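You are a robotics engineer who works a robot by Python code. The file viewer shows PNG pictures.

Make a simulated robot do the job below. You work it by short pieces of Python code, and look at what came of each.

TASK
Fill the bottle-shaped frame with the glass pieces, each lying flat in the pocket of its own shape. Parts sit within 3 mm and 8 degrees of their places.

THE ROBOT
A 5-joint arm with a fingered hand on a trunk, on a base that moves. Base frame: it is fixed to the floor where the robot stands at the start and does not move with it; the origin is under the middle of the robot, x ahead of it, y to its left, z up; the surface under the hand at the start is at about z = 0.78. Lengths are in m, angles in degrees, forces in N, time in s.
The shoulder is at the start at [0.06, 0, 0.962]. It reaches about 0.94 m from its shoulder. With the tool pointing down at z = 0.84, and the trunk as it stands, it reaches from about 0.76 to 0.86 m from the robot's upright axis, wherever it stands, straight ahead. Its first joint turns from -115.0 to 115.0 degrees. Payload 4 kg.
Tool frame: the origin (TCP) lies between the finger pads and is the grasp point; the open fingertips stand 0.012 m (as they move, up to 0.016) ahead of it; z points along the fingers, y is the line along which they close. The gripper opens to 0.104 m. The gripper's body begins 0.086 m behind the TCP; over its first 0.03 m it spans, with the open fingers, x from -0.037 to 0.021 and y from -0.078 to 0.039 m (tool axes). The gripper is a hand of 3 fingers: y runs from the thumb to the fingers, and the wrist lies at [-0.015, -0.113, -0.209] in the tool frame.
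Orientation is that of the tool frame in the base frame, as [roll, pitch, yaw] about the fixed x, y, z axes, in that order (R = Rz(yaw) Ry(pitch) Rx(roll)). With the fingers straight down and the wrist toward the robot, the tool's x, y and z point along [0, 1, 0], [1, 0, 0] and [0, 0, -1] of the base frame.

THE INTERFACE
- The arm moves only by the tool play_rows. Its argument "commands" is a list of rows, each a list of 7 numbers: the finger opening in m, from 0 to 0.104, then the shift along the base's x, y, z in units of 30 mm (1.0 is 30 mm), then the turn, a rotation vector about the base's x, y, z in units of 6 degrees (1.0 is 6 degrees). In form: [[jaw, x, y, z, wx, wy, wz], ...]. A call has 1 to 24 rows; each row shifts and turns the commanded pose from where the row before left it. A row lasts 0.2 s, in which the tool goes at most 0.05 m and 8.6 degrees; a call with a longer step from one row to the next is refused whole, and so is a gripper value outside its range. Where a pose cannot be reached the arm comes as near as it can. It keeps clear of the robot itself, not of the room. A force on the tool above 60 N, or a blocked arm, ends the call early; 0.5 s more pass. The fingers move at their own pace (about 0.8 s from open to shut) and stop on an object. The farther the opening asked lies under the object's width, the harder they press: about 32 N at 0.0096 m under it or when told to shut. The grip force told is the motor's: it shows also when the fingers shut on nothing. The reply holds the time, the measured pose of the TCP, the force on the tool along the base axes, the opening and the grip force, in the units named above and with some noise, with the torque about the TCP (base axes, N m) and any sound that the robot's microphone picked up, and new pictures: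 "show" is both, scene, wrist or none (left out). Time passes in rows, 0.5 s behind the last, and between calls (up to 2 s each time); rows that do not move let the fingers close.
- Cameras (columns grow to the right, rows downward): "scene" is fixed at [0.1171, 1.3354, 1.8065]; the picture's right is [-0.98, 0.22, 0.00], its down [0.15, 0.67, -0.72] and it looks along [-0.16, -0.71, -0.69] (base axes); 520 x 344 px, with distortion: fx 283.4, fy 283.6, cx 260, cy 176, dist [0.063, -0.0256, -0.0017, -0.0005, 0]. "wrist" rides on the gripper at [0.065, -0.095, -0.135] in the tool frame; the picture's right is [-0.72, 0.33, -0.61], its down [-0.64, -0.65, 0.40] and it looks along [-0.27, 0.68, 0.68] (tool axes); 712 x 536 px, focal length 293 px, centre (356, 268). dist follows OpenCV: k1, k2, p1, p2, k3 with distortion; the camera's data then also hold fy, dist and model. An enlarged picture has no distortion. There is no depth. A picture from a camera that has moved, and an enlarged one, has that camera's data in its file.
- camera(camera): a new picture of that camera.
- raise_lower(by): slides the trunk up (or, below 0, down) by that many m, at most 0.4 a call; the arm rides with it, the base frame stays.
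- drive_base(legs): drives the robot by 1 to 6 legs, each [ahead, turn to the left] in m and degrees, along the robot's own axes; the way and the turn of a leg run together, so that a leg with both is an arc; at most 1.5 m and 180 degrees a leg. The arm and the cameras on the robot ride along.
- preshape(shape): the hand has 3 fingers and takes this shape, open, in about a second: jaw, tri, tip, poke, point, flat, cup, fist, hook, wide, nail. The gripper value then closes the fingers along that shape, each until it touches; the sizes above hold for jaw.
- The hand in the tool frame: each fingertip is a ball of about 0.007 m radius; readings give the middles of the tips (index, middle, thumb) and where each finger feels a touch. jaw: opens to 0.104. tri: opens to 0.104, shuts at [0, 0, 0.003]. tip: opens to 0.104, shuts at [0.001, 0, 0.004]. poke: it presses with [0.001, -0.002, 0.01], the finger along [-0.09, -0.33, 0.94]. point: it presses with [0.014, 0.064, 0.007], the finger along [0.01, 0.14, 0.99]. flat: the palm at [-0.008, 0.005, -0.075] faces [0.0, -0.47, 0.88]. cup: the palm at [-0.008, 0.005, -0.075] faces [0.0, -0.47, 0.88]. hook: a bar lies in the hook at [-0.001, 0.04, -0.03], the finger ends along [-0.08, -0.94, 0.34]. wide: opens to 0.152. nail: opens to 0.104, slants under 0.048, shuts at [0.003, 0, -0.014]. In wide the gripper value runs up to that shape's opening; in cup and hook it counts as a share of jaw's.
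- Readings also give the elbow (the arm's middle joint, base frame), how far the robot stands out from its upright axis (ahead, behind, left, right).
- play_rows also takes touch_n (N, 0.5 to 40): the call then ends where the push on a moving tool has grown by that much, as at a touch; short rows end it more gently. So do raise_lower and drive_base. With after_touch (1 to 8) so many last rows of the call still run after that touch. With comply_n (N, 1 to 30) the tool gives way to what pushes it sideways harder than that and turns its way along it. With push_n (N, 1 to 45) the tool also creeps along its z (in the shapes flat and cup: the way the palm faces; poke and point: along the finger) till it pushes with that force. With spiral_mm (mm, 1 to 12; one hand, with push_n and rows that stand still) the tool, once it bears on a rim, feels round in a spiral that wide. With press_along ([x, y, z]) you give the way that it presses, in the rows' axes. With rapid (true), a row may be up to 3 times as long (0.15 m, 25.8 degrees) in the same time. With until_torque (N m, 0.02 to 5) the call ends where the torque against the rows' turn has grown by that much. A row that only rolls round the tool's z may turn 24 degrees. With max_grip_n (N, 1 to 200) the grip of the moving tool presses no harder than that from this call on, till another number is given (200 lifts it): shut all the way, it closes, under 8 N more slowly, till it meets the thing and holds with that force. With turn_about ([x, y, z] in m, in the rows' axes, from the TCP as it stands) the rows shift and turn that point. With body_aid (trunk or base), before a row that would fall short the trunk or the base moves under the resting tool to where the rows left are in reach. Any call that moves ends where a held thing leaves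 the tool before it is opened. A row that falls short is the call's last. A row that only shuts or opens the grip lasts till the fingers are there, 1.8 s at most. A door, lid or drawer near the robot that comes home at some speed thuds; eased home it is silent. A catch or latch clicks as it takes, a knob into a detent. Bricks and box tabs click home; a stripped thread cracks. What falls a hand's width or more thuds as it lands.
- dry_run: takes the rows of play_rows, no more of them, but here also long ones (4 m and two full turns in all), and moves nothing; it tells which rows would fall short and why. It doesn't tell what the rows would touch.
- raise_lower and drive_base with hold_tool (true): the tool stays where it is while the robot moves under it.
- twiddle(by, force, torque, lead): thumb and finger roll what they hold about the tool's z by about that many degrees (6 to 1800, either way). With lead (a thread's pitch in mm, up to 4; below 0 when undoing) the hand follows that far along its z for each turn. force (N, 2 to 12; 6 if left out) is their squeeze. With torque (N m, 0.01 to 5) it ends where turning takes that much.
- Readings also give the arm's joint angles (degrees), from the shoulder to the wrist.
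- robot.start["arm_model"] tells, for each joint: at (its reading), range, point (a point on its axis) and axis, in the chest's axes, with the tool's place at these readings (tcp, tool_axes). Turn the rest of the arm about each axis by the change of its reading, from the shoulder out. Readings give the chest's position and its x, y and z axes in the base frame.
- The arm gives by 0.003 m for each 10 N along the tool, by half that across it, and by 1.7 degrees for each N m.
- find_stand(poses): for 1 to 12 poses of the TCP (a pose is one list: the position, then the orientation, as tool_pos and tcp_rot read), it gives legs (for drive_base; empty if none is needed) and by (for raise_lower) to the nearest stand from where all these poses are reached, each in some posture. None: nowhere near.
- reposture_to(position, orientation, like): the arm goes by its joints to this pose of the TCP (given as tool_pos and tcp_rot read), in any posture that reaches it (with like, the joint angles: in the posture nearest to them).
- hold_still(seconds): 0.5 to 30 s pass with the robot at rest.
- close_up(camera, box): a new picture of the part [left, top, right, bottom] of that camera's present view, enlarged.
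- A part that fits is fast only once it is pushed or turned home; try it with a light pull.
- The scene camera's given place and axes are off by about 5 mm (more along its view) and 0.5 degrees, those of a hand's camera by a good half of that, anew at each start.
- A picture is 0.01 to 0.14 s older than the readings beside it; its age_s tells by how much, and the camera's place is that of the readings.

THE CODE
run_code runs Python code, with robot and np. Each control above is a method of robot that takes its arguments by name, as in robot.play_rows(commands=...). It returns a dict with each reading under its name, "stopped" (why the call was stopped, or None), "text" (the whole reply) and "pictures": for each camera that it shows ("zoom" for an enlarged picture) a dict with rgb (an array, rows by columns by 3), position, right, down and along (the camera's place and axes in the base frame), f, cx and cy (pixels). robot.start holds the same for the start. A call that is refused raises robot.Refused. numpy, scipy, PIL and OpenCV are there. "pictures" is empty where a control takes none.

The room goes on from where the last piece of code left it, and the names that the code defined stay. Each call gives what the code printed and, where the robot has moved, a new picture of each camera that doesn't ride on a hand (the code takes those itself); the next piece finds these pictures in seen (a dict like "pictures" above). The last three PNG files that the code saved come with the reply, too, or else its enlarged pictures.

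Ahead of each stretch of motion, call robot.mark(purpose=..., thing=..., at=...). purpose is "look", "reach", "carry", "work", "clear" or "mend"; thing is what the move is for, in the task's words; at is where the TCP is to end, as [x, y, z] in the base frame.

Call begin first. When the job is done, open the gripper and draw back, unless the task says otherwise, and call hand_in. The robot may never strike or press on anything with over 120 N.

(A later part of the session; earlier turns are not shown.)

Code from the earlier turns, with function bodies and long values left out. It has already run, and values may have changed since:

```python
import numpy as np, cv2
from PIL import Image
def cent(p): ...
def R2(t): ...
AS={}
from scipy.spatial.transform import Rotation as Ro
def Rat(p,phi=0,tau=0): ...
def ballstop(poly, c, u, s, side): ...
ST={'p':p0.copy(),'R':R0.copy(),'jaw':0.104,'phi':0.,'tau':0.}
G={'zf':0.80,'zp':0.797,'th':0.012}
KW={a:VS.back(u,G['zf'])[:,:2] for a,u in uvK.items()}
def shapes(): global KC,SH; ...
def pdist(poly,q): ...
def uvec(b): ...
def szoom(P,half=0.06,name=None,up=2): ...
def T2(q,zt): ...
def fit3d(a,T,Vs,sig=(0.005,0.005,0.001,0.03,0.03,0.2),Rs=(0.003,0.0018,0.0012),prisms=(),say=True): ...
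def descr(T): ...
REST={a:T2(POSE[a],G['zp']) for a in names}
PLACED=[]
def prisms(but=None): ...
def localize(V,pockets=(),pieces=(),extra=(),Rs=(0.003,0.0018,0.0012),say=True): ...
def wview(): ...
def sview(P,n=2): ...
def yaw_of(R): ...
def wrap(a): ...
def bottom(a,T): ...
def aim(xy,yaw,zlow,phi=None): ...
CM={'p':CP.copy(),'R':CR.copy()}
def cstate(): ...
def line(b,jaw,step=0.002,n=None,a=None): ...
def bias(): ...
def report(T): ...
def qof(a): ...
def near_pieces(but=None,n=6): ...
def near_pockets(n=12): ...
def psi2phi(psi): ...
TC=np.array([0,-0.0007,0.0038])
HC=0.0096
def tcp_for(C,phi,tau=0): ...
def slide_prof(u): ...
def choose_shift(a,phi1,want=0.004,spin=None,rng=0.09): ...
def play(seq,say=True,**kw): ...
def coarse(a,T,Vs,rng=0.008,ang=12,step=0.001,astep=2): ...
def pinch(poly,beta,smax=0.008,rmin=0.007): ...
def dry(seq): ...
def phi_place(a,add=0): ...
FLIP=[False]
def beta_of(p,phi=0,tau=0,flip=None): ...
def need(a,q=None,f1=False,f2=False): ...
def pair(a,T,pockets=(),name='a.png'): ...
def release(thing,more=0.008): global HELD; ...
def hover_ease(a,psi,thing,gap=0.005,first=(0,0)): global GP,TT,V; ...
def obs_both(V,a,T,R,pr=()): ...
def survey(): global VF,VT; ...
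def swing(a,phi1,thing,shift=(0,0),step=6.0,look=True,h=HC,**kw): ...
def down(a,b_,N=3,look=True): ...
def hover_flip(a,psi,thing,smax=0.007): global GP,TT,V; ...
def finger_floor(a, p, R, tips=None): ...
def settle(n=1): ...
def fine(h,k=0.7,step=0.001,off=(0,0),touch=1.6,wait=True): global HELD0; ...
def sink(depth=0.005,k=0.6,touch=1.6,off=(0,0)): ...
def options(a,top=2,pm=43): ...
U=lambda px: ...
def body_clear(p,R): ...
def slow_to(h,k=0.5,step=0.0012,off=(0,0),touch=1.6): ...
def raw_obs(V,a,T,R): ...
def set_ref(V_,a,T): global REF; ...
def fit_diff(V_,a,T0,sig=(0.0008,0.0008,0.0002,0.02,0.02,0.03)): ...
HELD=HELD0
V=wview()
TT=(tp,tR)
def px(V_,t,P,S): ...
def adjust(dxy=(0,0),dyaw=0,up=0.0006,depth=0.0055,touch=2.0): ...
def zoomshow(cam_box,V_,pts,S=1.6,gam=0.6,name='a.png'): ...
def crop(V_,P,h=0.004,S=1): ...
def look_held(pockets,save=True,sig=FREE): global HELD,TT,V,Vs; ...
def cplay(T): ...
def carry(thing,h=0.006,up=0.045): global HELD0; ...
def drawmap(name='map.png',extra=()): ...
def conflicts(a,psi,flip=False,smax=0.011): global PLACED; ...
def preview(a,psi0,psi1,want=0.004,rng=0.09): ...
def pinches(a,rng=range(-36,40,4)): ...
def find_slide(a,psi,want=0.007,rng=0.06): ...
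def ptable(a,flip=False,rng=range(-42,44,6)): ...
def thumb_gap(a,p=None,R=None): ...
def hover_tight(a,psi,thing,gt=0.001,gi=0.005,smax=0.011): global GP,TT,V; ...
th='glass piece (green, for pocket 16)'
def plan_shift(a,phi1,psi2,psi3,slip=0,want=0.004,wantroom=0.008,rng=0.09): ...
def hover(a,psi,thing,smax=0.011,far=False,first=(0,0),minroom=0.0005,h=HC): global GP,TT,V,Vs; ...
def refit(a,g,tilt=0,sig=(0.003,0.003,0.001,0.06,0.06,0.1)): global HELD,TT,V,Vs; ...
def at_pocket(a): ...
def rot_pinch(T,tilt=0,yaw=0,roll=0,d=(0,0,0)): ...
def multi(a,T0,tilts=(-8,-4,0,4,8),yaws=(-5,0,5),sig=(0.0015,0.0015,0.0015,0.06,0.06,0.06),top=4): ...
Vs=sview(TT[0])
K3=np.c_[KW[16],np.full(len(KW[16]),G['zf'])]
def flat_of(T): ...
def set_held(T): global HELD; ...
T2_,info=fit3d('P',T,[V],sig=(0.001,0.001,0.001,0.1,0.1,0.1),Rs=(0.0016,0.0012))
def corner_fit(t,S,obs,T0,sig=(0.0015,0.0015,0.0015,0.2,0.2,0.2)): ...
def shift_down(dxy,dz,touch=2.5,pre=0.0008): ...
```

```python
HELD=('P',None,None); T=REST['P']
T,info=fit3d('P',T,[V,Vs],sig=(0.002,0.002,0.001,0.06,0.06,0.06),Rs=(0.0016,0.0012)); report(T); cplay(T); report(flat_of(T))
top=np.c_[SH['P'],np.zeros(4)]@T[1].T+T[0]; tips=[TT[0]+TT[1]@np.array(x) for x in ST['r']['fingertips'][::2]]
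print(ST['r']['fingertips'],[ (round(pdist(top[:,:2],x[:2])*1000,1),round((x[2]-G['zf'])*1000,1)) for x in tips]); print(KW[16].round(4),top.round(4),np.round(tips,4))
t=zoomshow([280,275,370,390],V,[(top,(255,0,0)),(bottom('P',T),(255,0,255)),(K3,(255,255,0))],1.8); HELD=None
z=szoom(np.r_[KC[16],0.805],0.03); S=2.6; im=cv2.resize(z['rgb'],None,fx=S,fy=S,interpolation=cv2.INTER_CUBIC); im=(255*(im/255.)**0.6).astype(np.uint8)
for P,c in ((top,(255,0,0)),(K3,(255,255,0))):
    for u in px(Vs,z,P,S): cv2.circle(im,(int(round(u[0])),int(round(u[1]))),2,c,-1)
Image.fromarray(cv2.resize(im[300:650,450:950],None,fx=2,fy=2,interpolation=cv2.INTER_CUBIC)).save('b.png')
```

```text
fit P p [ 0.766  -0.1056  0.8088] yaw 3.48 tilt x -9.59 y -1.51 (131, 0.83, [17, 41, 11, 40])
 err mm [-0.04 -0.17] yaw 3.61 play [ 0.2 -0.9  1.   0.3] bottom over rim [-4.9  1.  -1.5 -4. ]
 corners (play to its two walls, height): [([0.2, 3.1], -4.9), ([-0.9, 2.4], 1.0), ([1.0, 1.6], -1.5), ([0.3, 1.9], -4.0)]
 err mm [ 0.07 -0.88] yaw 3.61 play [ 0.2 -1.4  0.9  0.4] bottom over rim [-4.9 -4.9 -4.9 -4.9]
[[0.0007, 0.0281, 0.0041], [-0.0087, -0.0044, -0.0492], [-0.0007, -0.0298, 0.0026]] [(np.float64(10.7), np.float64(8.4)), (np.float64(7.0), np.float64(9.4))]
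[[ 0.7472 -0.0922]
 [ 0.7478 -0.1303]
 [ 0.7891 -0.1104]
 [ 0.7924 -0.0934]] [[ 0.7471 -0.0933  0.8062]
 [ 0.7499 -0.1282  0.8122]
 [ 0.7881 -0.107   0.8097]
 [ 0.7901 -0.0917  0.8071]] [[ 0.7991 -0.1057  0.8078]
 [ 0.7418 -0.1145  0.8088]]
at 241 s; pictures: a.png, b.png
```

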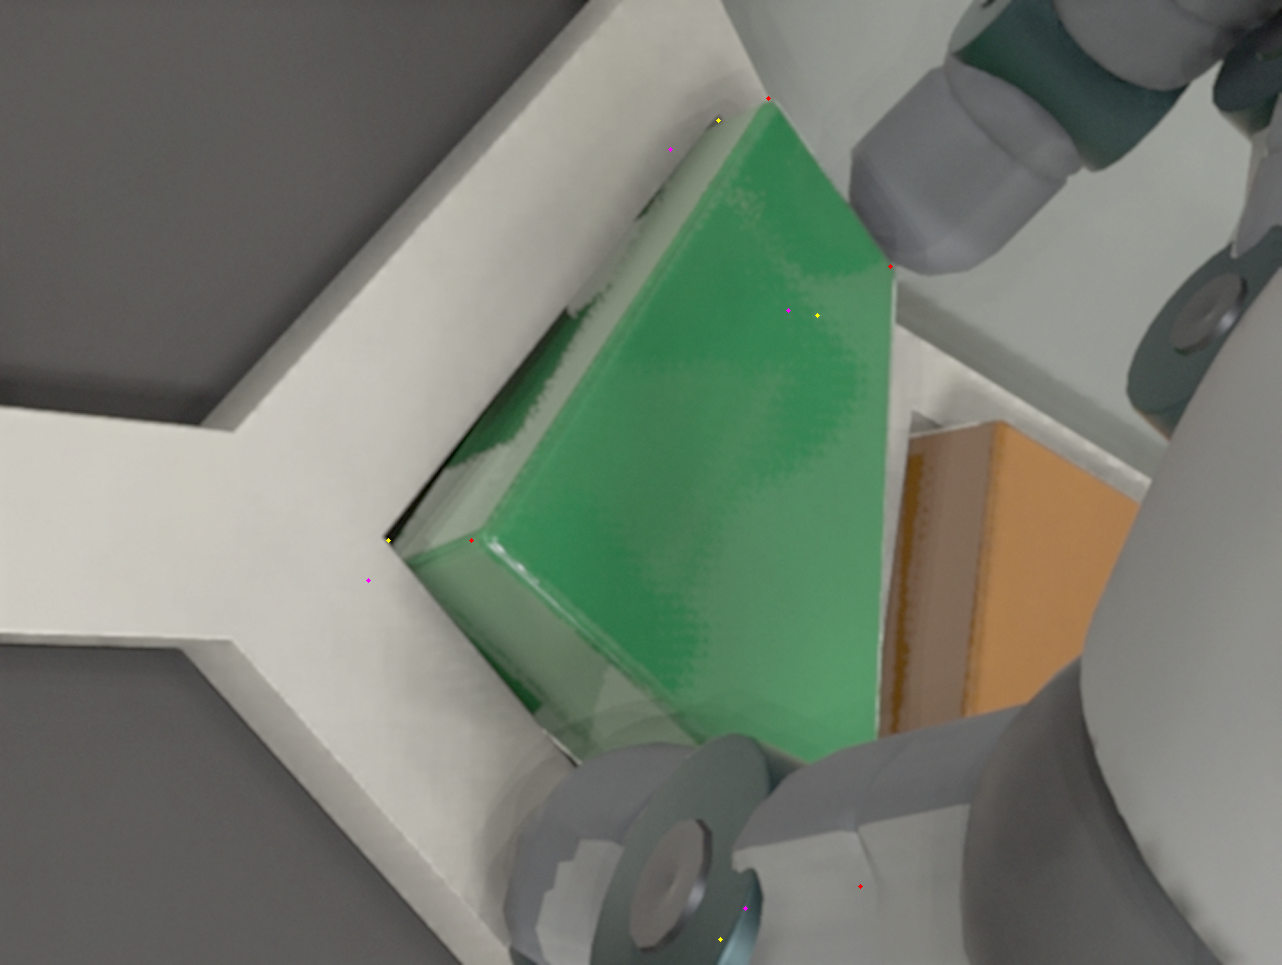

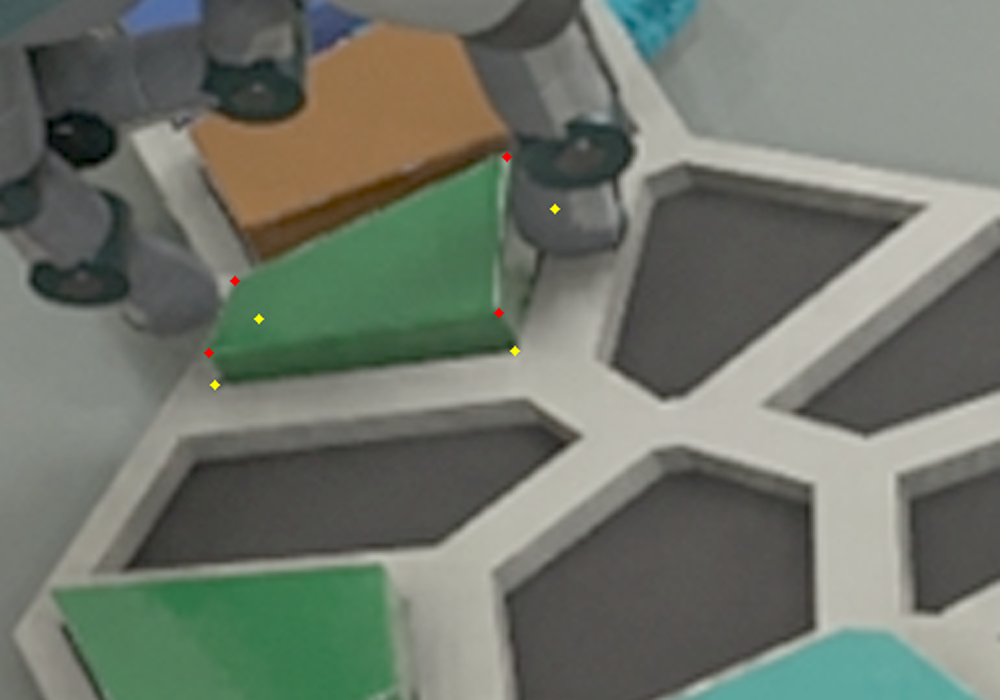

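```python
PLACED.remove('P'); a='P'; Thung=T
robot.mark(purpose='mend',thing=th,at=[0.7705,-0.1065,0.812])
c=cstate(); c[:2]+=[-0.001,0.002]
r=play(line(c,ST['jaw'],n=2)+line(c,0.0,n=1,a=c),max_grip_n=3); print(r['fingertips'],r.get('touch'))
V=wview(); TT=localize(V,near_pockets(),extra=[(SH[a],Thung)]); Vs=sview(TT[0]); HELD=(a,None,None)
T,info=fit3d('P',Thung,[V,Vs],sig=(0.002,0.002,0.001,0.06,0.06,0.06),Rs=(0.0025,0.0016,0.0012)); report(T); cplay(T); report(flat_of(T)); set_held(T); HELD0=HELD; set_ref(V,a,T); pair(a,T,[16]); print(bias(),finger_floor(a,*TT))
```

```text
t 242.0 p [0.7696, -0.1072, 0.8117] beta 7.78 phi -13.00 tau -0.78 F [1.1, -0.7, 0.3] w 0.0377 g 3.1 stop None
[[0.0002, 0.0249, 0.0044], [-0.0097, -0.0041, -0.0502], [0.0002, -0.027, 0.0026]] [[0.0019, 0.0202, 0.0034], None, [0.0001, -0.0217, 0.0023]]
 loc n 376 in 0.97 true-read mm [ 0.56 -0.63 -0.38] deg [-0.12 -0.05 -0.05]
 fit P p [ 0.7669 -0.1056  0.8086] yaw 3.60 tilt x -9.71 y -0.69 (129, 0.78, [8, 35, 10, 47])
 err mm [ 0.8  -0.19] yaw 3.66 play [ 1.  -1.3  0.2  0.3] bottom over rim [-5.   1.  -2.1 -4.7]
 corners (play to its two walls, height): [([1.0, 3.1], -5.0), ([-1.3, 3.2], 1.0), ([0.2, 1.3], -2.1), ([0.3, 1.1], -4.7)]
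 err mm [ 0.85 -0.9 ] yaw 3.66 play [ 1.  -1.8  0.1  0.3] bottom over rim [-5. -5. -5. -5.]
[-9.09877714e-04  2.21350925e-03  2.87491511e-04  1.25583042e-01
  6.37973566e-01] [(1.3, 'frame'), (0.1, 'frame')]
at 242 s; pictures: scene, a.png
```

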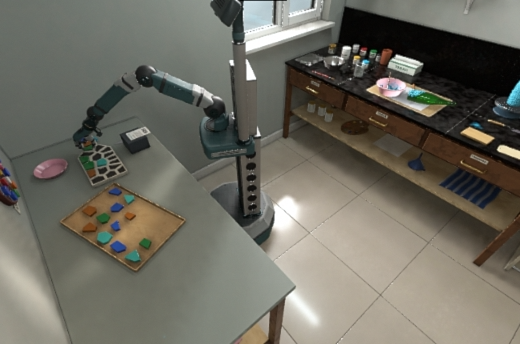

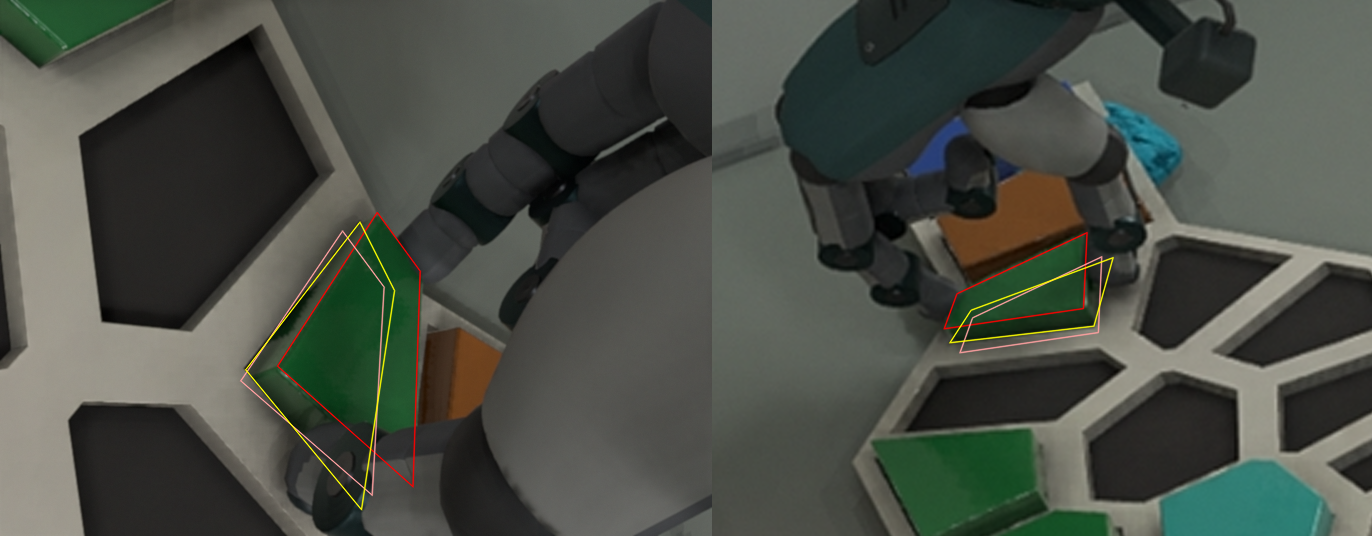

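```python
cb=(T[0]+T[1]@[0,0,-G['th']*0.75]); z=bottom(a,T)[:,2].min(); y=yaw_of(T[1])
d=aim(cb[:2]+[-0.0009,0.0009],y-4.0,z)-aim(cb[:2],y,z); d[4]=0; d[2]=0.0002; c=cstate()+d; print(d.round(4))
r=play(line(c,0,n=4),touch_n=4); print(r.get('touch')); settle()
T=look_held(near_pockets()); print(' flat:',end=''); report(flat_of(T)); cplay(T); print(' bias',bias().round(4),'fingers may sink',finger_floor(HELD[0],*TT),ST['r'].get('mean force'))
```

```text
[-9.0000e-04  0.0000e+00  2.0000e-04  3.2385e+00  0.0000e+00]
t 243.3 p [0.7682, -0.107, 0.8123] beta 3.72 phi -9.90 tau -0.69 F [1.7, -0.5, 0.1] w 0.0368 g 3.2 stop None
[[0.0018, 0.0207, 0.0039], None, [-0.0005, -0.0222, 0.0049]]
 settled by [0. 0. 0.] [[-0.0004, 0.0262, 0.0044], [-0.0091, -0.0044, -0.0527], [-0.0002, -0.0262, 0.0031]] [[0.0013, 0.0212, 0.0039], None, [0.0009, -0.0219, 0.005]]
 loc n 340 in 0.94 true-read mm [ 0.51 -0.67 -1.24] deg [-0.06  0.    0.03]
 edges (no., z, n, mm since pick): [(0, np.float64(0.0), 8, -0.08), (2, np.float64(0.0), 5, 0.07), (1, np.float64(0.0), 20, 0.45)] in 1.00
 since pick: mm [-0.19  0.19 -0.18] deg [-0.  -0.9 -1. ]
 err mm [-0.47  0.53] yaw 0.73 play [0.3 1.2 1.5 0.7] bottom over rim [-4.3  0.4 -2.4 -4.4]
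 flat: err mm [-0.48  0.02] yaw 0.73 play [0.3 0.9 1.5 0.7] bottom over rim [-4.4 -4.4 -4.4 -4.4]
 corners (play to its two walls, height): [([0.3, 1.2], -4.3), ([0.8, 1.2], 0.4), ([1.5, 1.6], -2.4), ([0.7, 1.7], -4.4)]
 bias [-4.000e-04  2.100e-03  7.000e-04  2.045e-01  5.085e-01] fingers may sink [(1.1, 'frame'), (-0.5, 'frame')] [1.9, -0.58, 1.05]
at 244 s; pictures: scene, a.png
```

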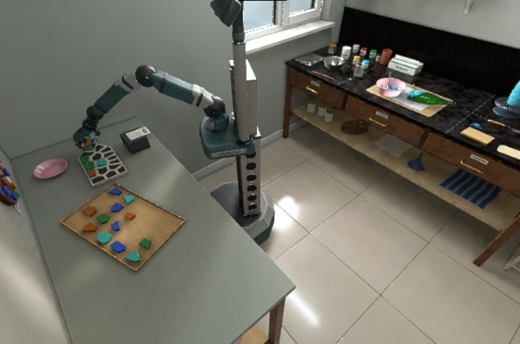

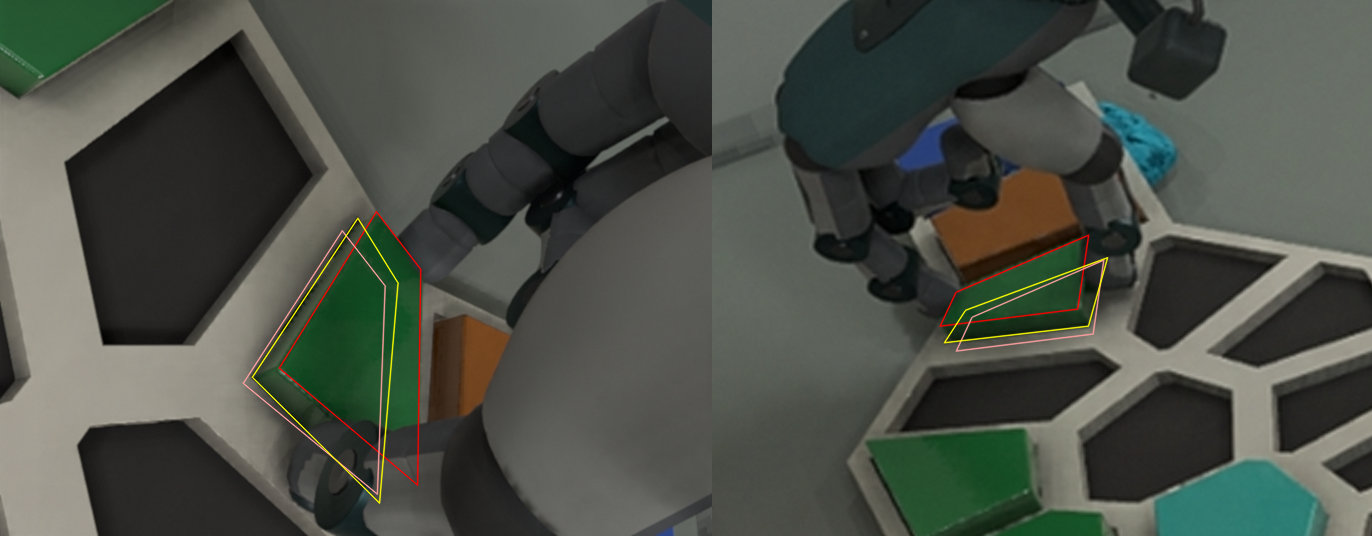

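```python
release(th,more=0.007)
```

```text
t 244.9 p [0.7678, -0.1067, 0.812] beta 3.72 phi -9.90 tau -0.69 F [-0.3, 1.0, 0.5] w 0.0425 g 0.1 stop None
None
 loc n 365 in 0.90 true-read mm [ 0.43 -0.72 -1.25] deg [-0.08  0.01  0.04]
 seat P None d mm [-0.6  0.9] yaw 1.6 top over rim [6.6 7.6 8.3 7.9] (127, 0.86, [16, 43, 11, 39])
 seat P 135 d mm [-0.3  0.3] yaw 0.6 top over rim [9.6 8.  7.3 7.9] (65, 0.97, [5, 39, 12, 7])
at 245 s; pictures: scene, a.png
```

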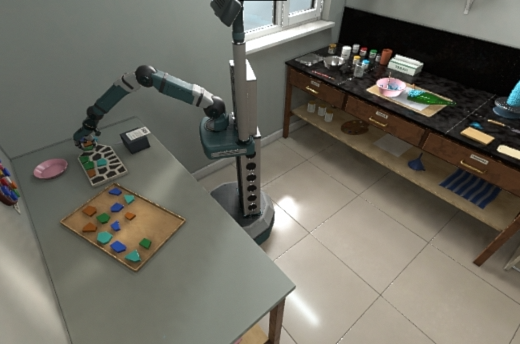

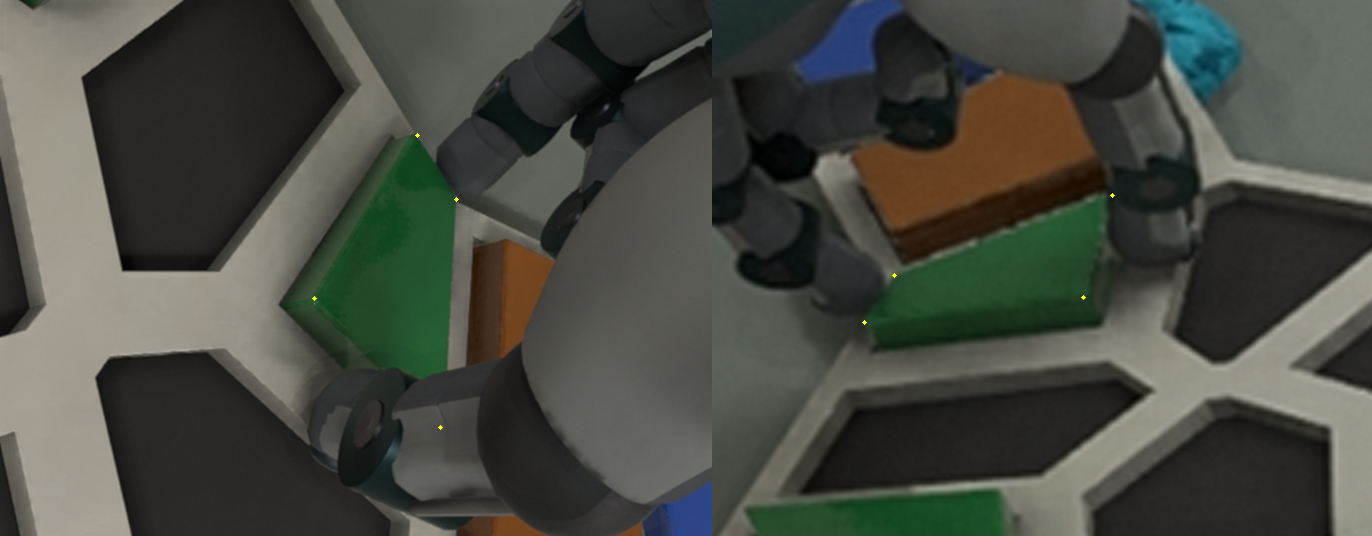

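```python
survey()
def ttable(a,ts,smax=0.011):
    q=qof(a); d0=beta_of([*q[:2],0.8])-q[2]
    for t_ in ts:
        b=d0-t_; sc,ang,s,rm,w,m=pinch(SH[a],b,smax); c=cent(SH[a]); f=ballstop(SH[a],c,uvec(b),s,1); tt=ballstop(SH[a],c,uvec(b),s,-1)
        print('t',t_,'angles %.0f %.0f'%(f[1],tt[1]),'corner %.0f %.0f'%(f[2]*1000,tt[2]*1000),'s %.0f w %.0f'%(s*1000,w*1000))
print(need('K'),(SH['K']*1000).round(1)); ttable('K',list(range(0,36,5))+list(range(86,124,4)))
Image.fromarray(np.zeros((8,8,3),np.uint8)).save('a.png')
```

```text
survey: doubtful [('L', 'placed', 0.2, (7, 0.86, [0, 6, 0, 0]))] frame edges 951 median off mm 0.16
98.6100449838629 [[-18.1  18.8]
 [-34.7  -4.2]
 [-24.7 -15.7]
 [ 25.6 -17.2]
 [ 31.7  14.1]]
t 0 angles -8 4 corner 17 25 s 0 w 34
t 5 angles -3 -1 corner 19 24 s 0 w 34
t 10 angles 2 -6 corner 21 22 s 0 w 34
t 15 angles 7 -11 corner 23 20 s 0 w 34
t 20 angles 12 -16 corner 25 18 s 0 w 35
t 25 angles 17 -21 corner 23 16 s 0 w 36
t 30 angles 22 -26 corner 21 13 s 0 w 38
t 35 angles 27 -31 corner 18 11 s 0 w 40
t 86 angles -17 -35 corner 12 8 s -10 w 57
t 90 angles -13 8 corner 14 0 s -2 w 64
t 94 angles -9 34 corner 10 7 s 4 w 59
t 98 angles -5 30 corner 15 8 s 2 w 58
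t 102 angles -1 26 corner 13 8 s 0 w 58
t 106 angles 3 22 corner 10 11 s 0 w 57
t 110 angles 7 18 corner 8 13 s 0 w 56
t 114 angles 11 14 corner 8 11 s 2 w 55
t 118 angles 15 10 corner 7 6 s 4 w 54
t 122 angles 19 6 corner 5 4 s 4 w 54
at 245 s; pictures: a.png
```

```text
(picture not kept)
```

```python
a='K'; th='glass piece (blue, for pocket 15)'
b_=hover(a,-27,th,far=True); down(a,b_,N=3); pe=psi2phi(43.8); d=plan_shift(a,pe,-44,0,slip=-12,wantroom=0.007); print(pe)
```

```text
K pinch phi 22.6 w 0.0373 ang 24 s 0.000 open 0.0478 slack 0.0035 [(7.0, 'rim'), (44.7, 'N')]
t 249.6 p [0.534, 0.5824, 0.8167] beta 21.52 phi 22.40 tau -0.18 F [0.3, -0.7, -0.1] w 0.0458 g 0.1 stop None
 loc n 190 in 0.81 true-read mm [-0.18 -0.32 -0.99] deg [0.04 0.1  0.1 ]
 bias [-1.500e-03 -1.000e-04  3.000e-04  1.072e-01  1.018e-01]
 fit K p [0.5338 0.5839 0.7984] yaw -43.09 tilt x -0.01 y -0.01 (145, 0.88, [32, 12, 37, 28, 18])
 now ang 24 s 0.000 w 0.0371 need 99.2 moved [ 1.   0.2 -0.6]
t 250.8 p [0.5324, 0.5823, 0.7989] beta 21.60 phi 22.40 tau -0.00 F [-0.7, 0.2, 1.1] w 0.0458 g 0.0 stop None
t 252.3 p [0.5338, 0.5818, 0.7977] beta 21.70 phi 22.40 tau -0.00 F [0.6, 0.8, 0.0] w 0.032 g 2.5 stop None
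[[-0.0003, 0.0224, 0.0041], [-0.0092, -0.0045, -0.0528], [-0.0003, -0.0262, 0.0021]] [[-0.0019, 0.0178, 0.0042], None, [0.0025, -0.0199, 0.0042]]
 loc n 187 in 0.81 true-read mm [0.61 1.04 0.92] deg [ 0.22 -0.17 -0.02]
 fit K p [0.531  0.5827 0.7983] yaw -46.18 tilt x -0.01 y -0.01 (139, 0.81, [32, 11, 32, 18, 20])
  score 0.71
 in hand mm [ 0.9 -3.2  0.7] tips over floor [8.5, 10.1] need 102.3 bias [-4.000e-04 -1.000e-04  1.000e-03  4.270e-02  2.378e-01]
 slide mm [-10.  -5.] (np.float64(0.0095), [(17.3, 'rim'), (25.8, 'N')], np.float64(0.0071), 'next ang 23', 'need then 39')
-46.27426542874786
at 252 s; pictures: scene, a.png
```

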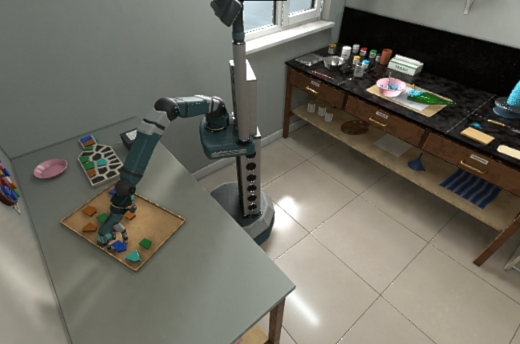

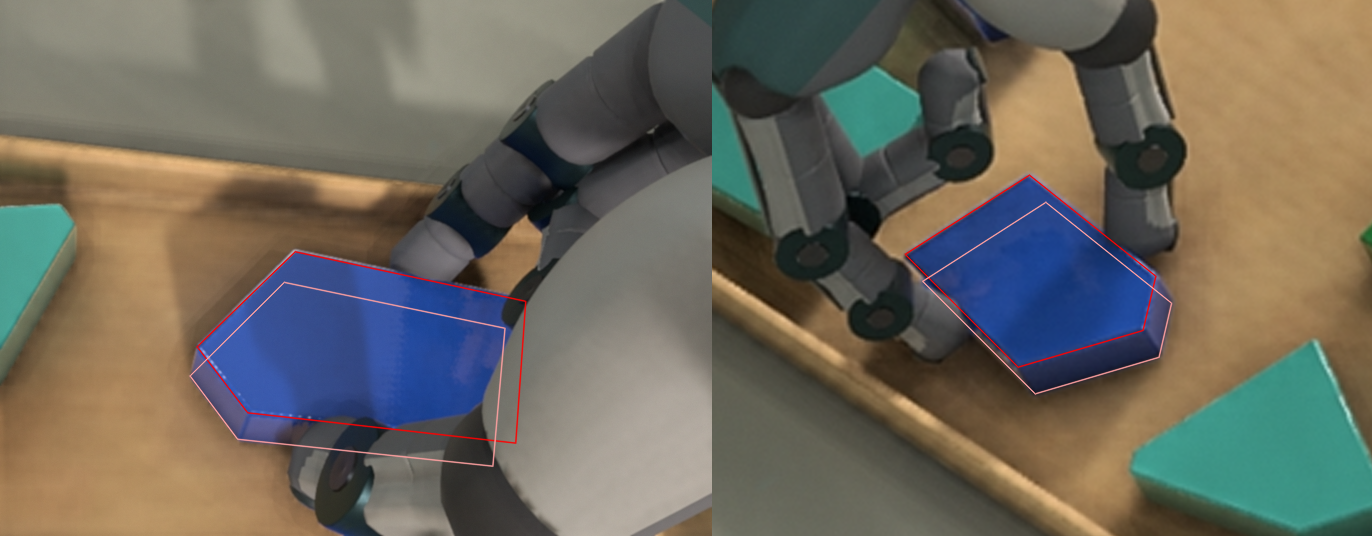

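```python
def swing(a,phi1,thing,shift=(0,0),step=6.0,h=HC,slip=0,**kw):
    global HELD,V,Vs,TT
    tp,tR=TT; c0=cstate(); C0=CM['p']+CM['R']@TC; Ct=tp+tR@TC; q=qof(a); b0=ST['beta']
    dC=np.r_[shift,np.clip(G['floor']+h-Ct[2],-0.0006,0.0002)]
    def pose(u):
        p_=c0[3]+(phi1-c0[3])*u; t_=c0[4]; P=tcp_for(C0+dC*slide_prof(u),p_,t_); return P,Rat(P,p_,t_),0.0
    us=np.linspace(0,1,60); L=[pose(u) for u in us]; Ps=np.array([l[0] for l in L]); Rs=Ro.from_matrix([l[1] for l in L])
    S=np.r_[0,np.cumsum(np.maximum(np.degrees((Rs[1:]*Rs[:-1].inv()).magnitude())/step,np.linalg.norm(np.diff(Ps,axis=0),axis=1)/0.016))]
    n=min(24,int(np.ceil(S[-1]))+2); v=np.minimum(1,np.minimum(np.arange(1,n+1)/2,np.arange(n,0,-1)/3)); seq=[pose(u) for u in np.interp(np.cumsum(v)/v.sum()*S[-1],S,us)]
    dr=dry(seq); assert dr.startswith('every'),dr
    robot.mark(purpose='work',thing=thing,at=[float(v) for v in seq[-1][0]])
    r=play(seq,**kw); print(r['fingertips'],r.get('touch'))
    db=wrap(ST['beta']-b0); V=wview(); TT=localize(V,pieces=near_pieces(a)); Vs=sview(TT[0]); tp,tR=TT; C1=tp+tR@TC
    g=np.r_[C1[:2]+R2(np.radians(db+slip))@(q[:2]-Ct[:2]),q[2]+db+slip]; out=[]
    starts=[coarse(a,T2(g,G['zp']),[V,Vs],0.004,12)[0]]+[T2(g+[0,0,y_],G['zp']) for y_ in (-5,0,5)]
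    for T0 in starts:
        T,info=fit3d(a,T0,[V,Vs],sig=(0.004,0.004,0.0008,0.05,0.05,0.15),Rs=(0.003,0.0018,0.0012),prisms=prisms(a),say=False)
        if info: out.append((info[0]*info[1],T,info))
    sc,T,info=max(out,key=lambda o:o[0]); REST[a]=T; HELD=(a,tR.T@(T[0]-tp),tR.T@T[1]); pair(a,T)
    print(' fit',descr(T),info,[round(o[0]) for o in out],'turned %.1f of %.1f'%(wrap(qof(a)[2]-q[2]),db))
    print(' in hand mm',(HELD[1]*1000).round(1),'tips over floor',[float(round((tp+tR@np.array(t))[2]*1000-G['floor']*1000,1)) for t in r['fingertips'][::2]],'bottom',((bottom(a,T)[:,2]-G['floor'])*1000).round(1),'need %.1f'%need(a,f1=FLIP[0]))
    if r['stopped']: raise RuntimeError('stopped in the swing')
swing(a,pe,th,d,slip=-10); pinches('K',range(-44,-37,3))
```

```text
t 256.8 p [0.5194, 0.5788, 0.799] beta 97.01 phi -46.40 tau -0.48 F [-0.2, 0.7, 0.2] w 0.0292 g 3.2 stop None
[[-0.0003, 0.0224, 0.0041], [-0.0081, -0.0039, -0.0528], [-0.0011, -0.0232, 0.0029]] [[-0.0007, 0.0172, 0.005], None, [0.0004, -0.0183, 0.0019]]
 loc n 77 in 1.00 true-read mm [-0.19 -0.09 -1.62] deg [-0.03 -0.09 -0.04]
 fit p [0.52   0.5762 0.7983] yaw 17.41 tilt x -1.59 y -0.86 (45, 1.0, [0, 0, 18, 18, 9]) [45, 45, 45, 45] turned 63.6 of 75.3
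 in hand mm [-1.  -2.5 -0.3] tips over floor [8.6, 9.6] bottom [-0.7 -0.1  0.4  0.7 -0.2] need 39.1
-44 ang 23 s 0 corner 11 w 57 [(19.7, 'rim'), (23.1, 'N')] ['t:J -2.5']
-41 ang 26 s 0 corner 8 w 58 [(18.1, 'rim'), (23.5, 'N')] ['t:J -2.4']
-38 ang 29 s 1 corner 7 w 58 [(15.9, 'rim'), (23.8, 'N')] ['t:J -2.3']
at 257 s; pictures: scene, a.png
```

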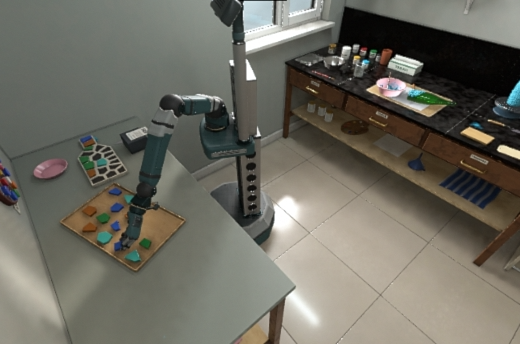

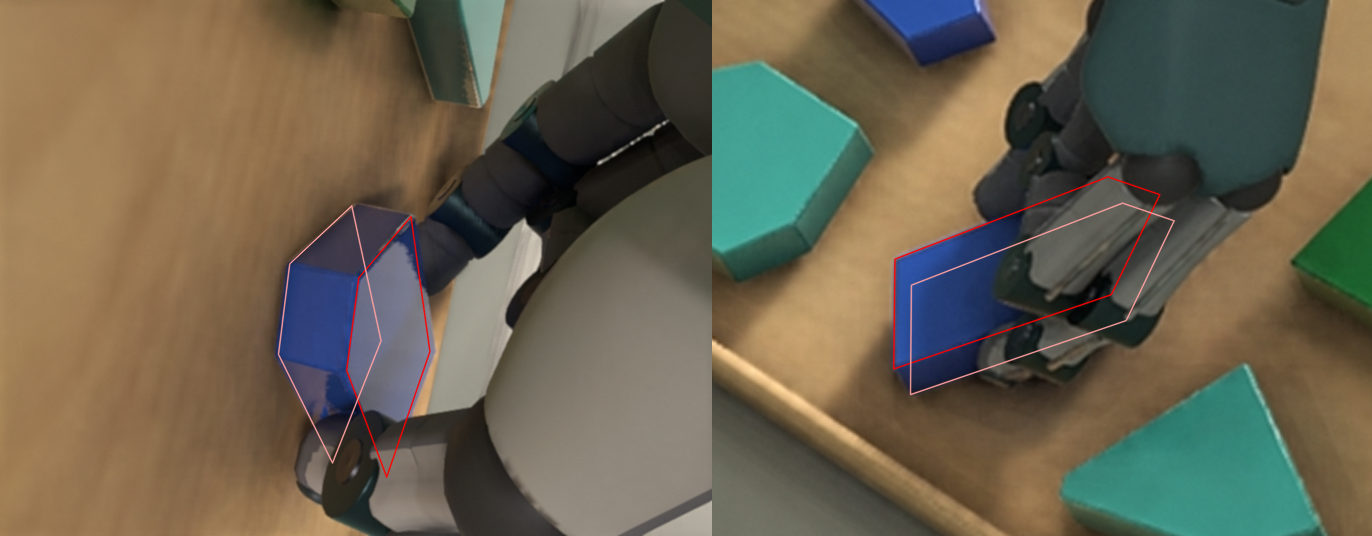

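```python
b_=hover(a,-43.5,th); down(a,b_,N=4); pe=phi_place(a); print(pe); d,cl=choose_shift(a,pe)
```

```text
K pinch phi 45.7 w 0.0569 ang 23 s 0.000 open 0.0709 slack 0.0124 [(19.4, 'rim'), (23.2, 'N')]
t 262.5 p [0.5212, 0.5721, 0.8156] beta 4.83 phi 45.50 tau -0.07 F [-0.8, 0.0, -0.1] w 0.0726 g 0.1 stop None
 loc n 91 in 0.97 true-read mm [0.35 0.93 1.  ] deg [ 0.14 -0.15 -0.17]
 bias [-0.0007  0.0005 -0.0015  0.0278  0.2298]
 fit K p [0.5197 0.5764 0.7983] yaw 18.21 tilt x -0.01 y -0.00 (159, 0.98, [7, 6, 49, 36, 58])
 now ang 22 s 0.000 w 0.0567 need 38.3 moved [-0.3  0.2  0.8]
t 263.7 p [0.522, 0.5738, 0.797] beta 4.83 phi 45.50 tau -0.07 F [0.3, 0.0, -0.2] w 0.0726 g 0.0 stop None
t 265.4 p [0.5222, 0.5738, 0.7971] beta 4.83 phi 45.50 tau -0.07 F [-0.1, 0.3, -0.3] w 0.0558 g 4.3 stop None
[[0.0004, 0.0341, 0.0038], [-0.0092, -0.0044, -0.0525], [-0.0001, -0.036, 0.0026]] [[0.0006, 0.0291, 0.0039], None, [-0.0022, -0.0306, 0.0002]]
 loc n 108 in 0.93 true-read mm [-0.68 -0.59  2.1 ] deg [ 0.09 -0.08 -0.04]
 fit K p [0.5199 0.5763 0.7983] yaw 18.59 tilt x -0.01 y -0.01 (164, 0.85, [9, 5, 43, 22, 60])
  score 0.77
 in hand mm [ 1.6 -1.4  2.9] tips over floor [10.6, 10.9] need 37.9 bias [-0.0012  0.0009 -0.0015  0.067   0.1545]
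5.19949457546051
 slide mm [0. 0.] clear 0.0089 margin 0.0049
at 265 s; pictures: scene, a.png
```

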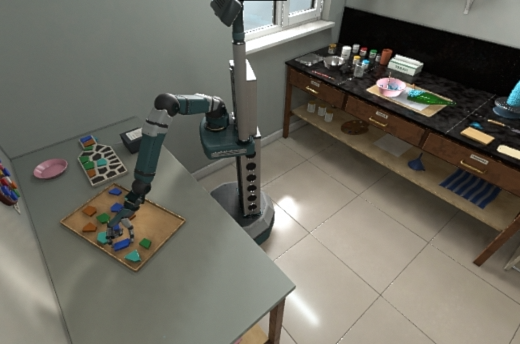

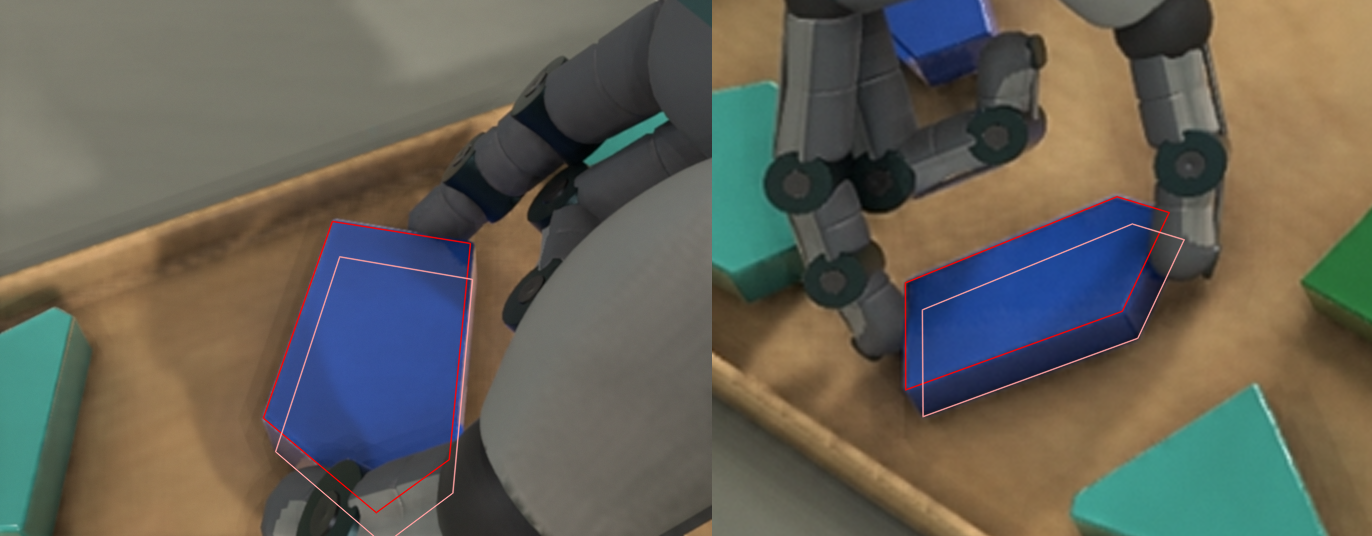

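```python
swing(a,4.0,th,d); print(phi_place(a)); at_pocket(a)
```

```text
t 268.2 p [0.5196, 0.5757, 0.7988] beta 44.59 phi 4.00 tau -0.20 F [1.0, 0.3, -0.6] w 0.053 g 3.9 stop None
[[-0.0003, 0.033, 0.004], [-0.009, -0.0032, -0.0554], [-0.0008, -0.0349, 0.0037]] [[-0.0007, 0.0288, 0.0038], None, [-0.0026, -0.0284, 0.0016]]
 loc n 317 in 0.93 true-read mm [ 0.07 -0.16 -0.03] deg [ 0.12 -0.05  0.03]
 fit p [0.5189 0.5732 0.7994] yaw 60.05 tilt x -2.15 y -2.17 (132, 0.94, [11, 7, 55, 20, 31]) [124, 124, 124, 122] turned 41.5 of 39.8
 in hand mm [-1.  -2.2 -0.7] tips over floor [8.6, 8.5] bottom [ 0.4  1.8  2.3  1.7 -0. ] need -3.7
6.656747774046158
at pocket [ 0.7712 -0.0621  0.8109  6.7165 -0.2861] [0.1 0.2 0.3 0.2 0. ] [(1.0, 'frame'), (-1.3, 'frame')]
at 268 s; pictures: scene, a.png
```

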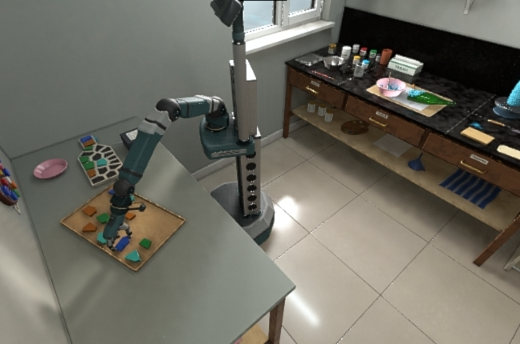

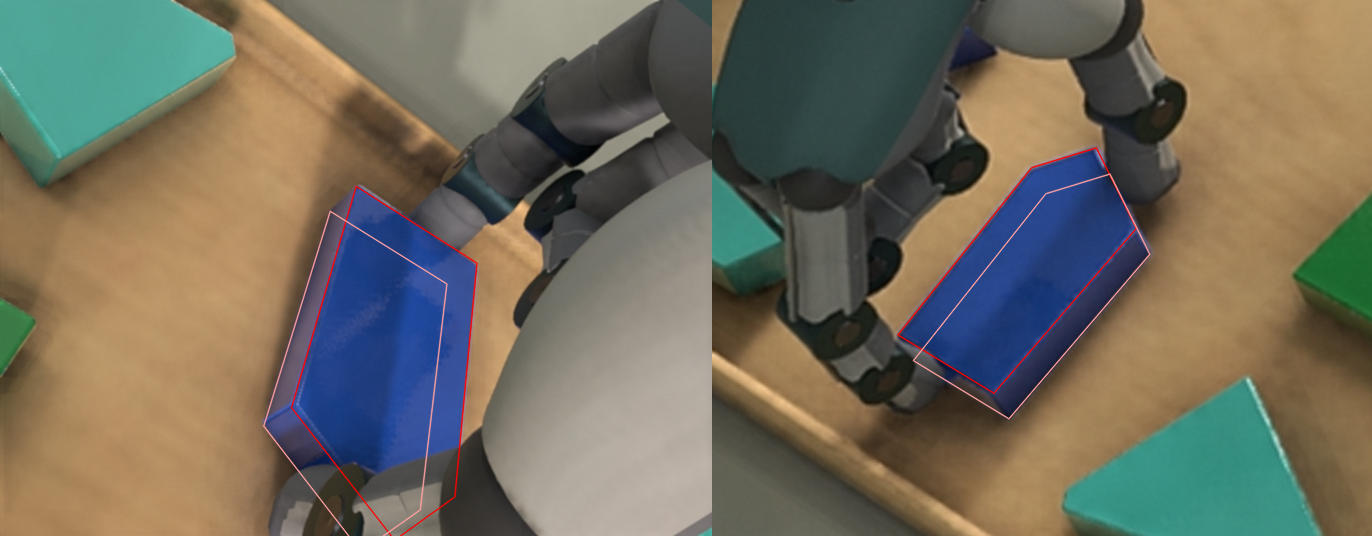

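```python
T=carry(th,h=0.006); cplay(T)
```

```text
ref [(2, np.float64(0.0), 40), (3, np.float64(0.0), 30)]
at pocket phi 6.7 tau -0.3 tilt 0.4 {'box': 0.109, 'wall': 0.153, 'floor': 0.026} [(1.0, 'frame'), (-1.3, 'frame')]
t 272.8 p [0.7695, -0.063, 0.8176] beta -15.42 phi 6.70 tau -0.20 F [-0.1, 0.6, -1.3] w 0.0532 g 4.1 stop None
 settled by [0.  0.1 0.2] [[-0.0003, 0.033, 0.004], [-0.009, -0.0032, -0.0554], [-0.0007, -0.0345, 0.0035]] [[-0.0009, 0.0278, 0.0039], None, [-0.0024, -0.0285, 0.002]]
 loc n 240 in 0.95 true-read mm [ 1.23 -1.03  0.23] deg [ 0.11 -0.18 -0.04]
 edges (no., z, n, mm since pick): [(2, np.float64(0.0), 24, 0.69), (3, np.float64(0.0), 18, -0.61)] in 0.76
 since pick: mm [-0.38 -0.42 -0.  ] deg [ 0.1 -3.1 -1. ]
 err mm [-1.05 -2.51] yaw 0.90 play [ 1.6 -1.9 -2.1  1.4  3.3] bottom over rim [6.4 8.  8.5 7.9 6. ]
 bias [-0.0008  0.003  -0.0003 -0.0346  0.2567]
 corners (play to its two walls, height): [([1.6, 4.1], 6.4), ([-1.9, 2.1], 8.0), ([-2.1, -1.6], 8.5), ([-1.3, 1.4], 7.9), ([1.9, 3.3], 6.0)]
at 273 s; pictures: scene, a.png
```

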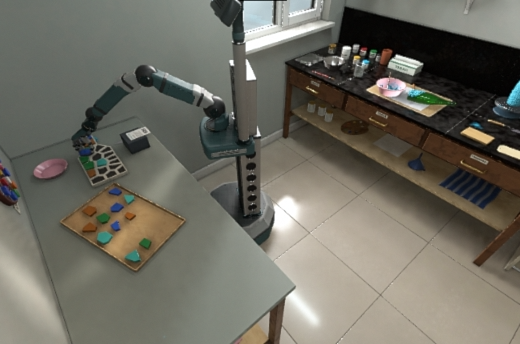

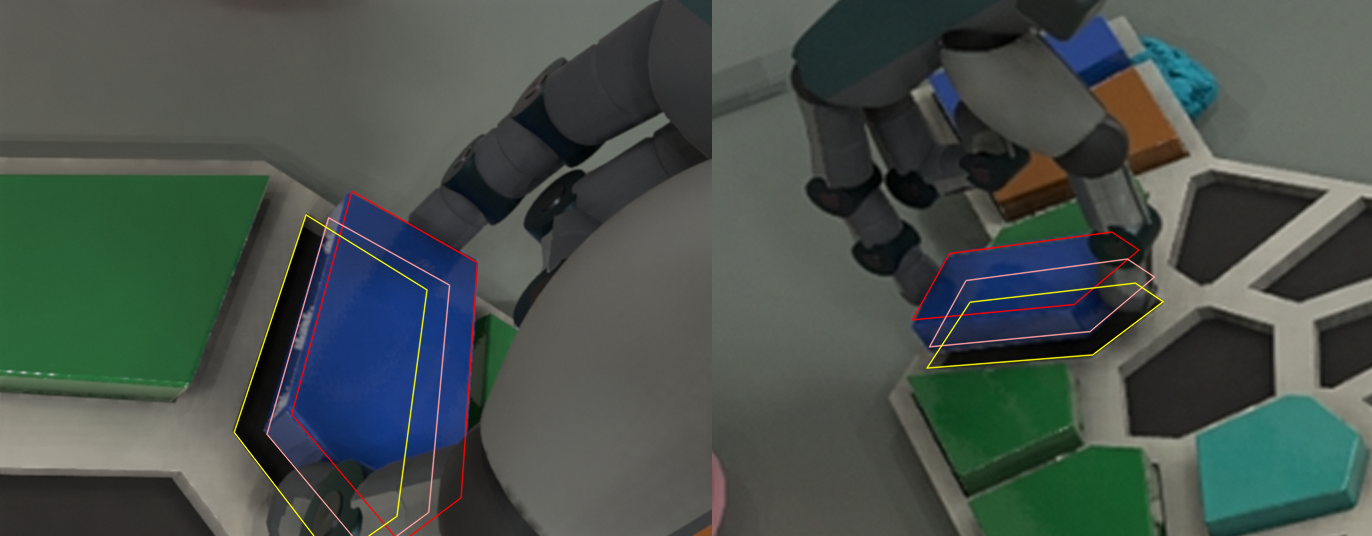

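```python
def show_held(T,box=[270,265,390,410],S=1.7):
    a=HELD[0]; top=np.c_[SH[a],np.zeros(len(SH[a]))]@T[1].T+T[0]; K3=np.c_[KW[AS[a]],np.full(len(KW[AS[a]]),G['zf'])]
    return zoomshow(box,V,[(top,(255,0,0)),(bottom(a,T),(255,0,255)),(K3,(255,255,0))],S)
T=multi(a,T,tilts=(-3,0,3),yaws=(-2,0,2),sig=(0.001,0.001,0.001,0.05,0.05,0.05)); pair(a,T,[AS[a]],'b.png'); t=show_held(T)
```

```text
128 3 0 (176, 0.73, [12, 0, 26, 34, 57])
 err mm [-0.43 -2.18] yaw 0.21 play [ 2.  -1.  -1.5  1.   3.5] bottom over rim [5.7 8.4 9.1 7.6 4.5]
127 3 2 (176, 0.72, [11, 0, 25, 34, 57])
 err mm [-0.4  -2.22] yaw 0.31 play [ 2.  -1.1 -1.5  0.9  3.5] bottom over rim [5.7 8.4 9.1 7.6 4.5]
124 0 0 (175, 0.71, [14, 0, 27, 34, 50])
 err mm [-0.34 -2.39] yaw 0.53 play [ 2.2 -1.2 -1.8  0.8  3.5] bottom over rim [5.5 8.2 9.  7.5 4.4]
124 0 2 (175, 0.71, [13, 0, 27, 34, 51])
 err mm [-0.35 -2.33] yaw 0.47 play [ 2.2 -1.1 -1.7  0.8  3.5] bottom over rim [5.6 8.3 9.  7.6 4.4]
at 273 s; pictures: b.png, a.png
```

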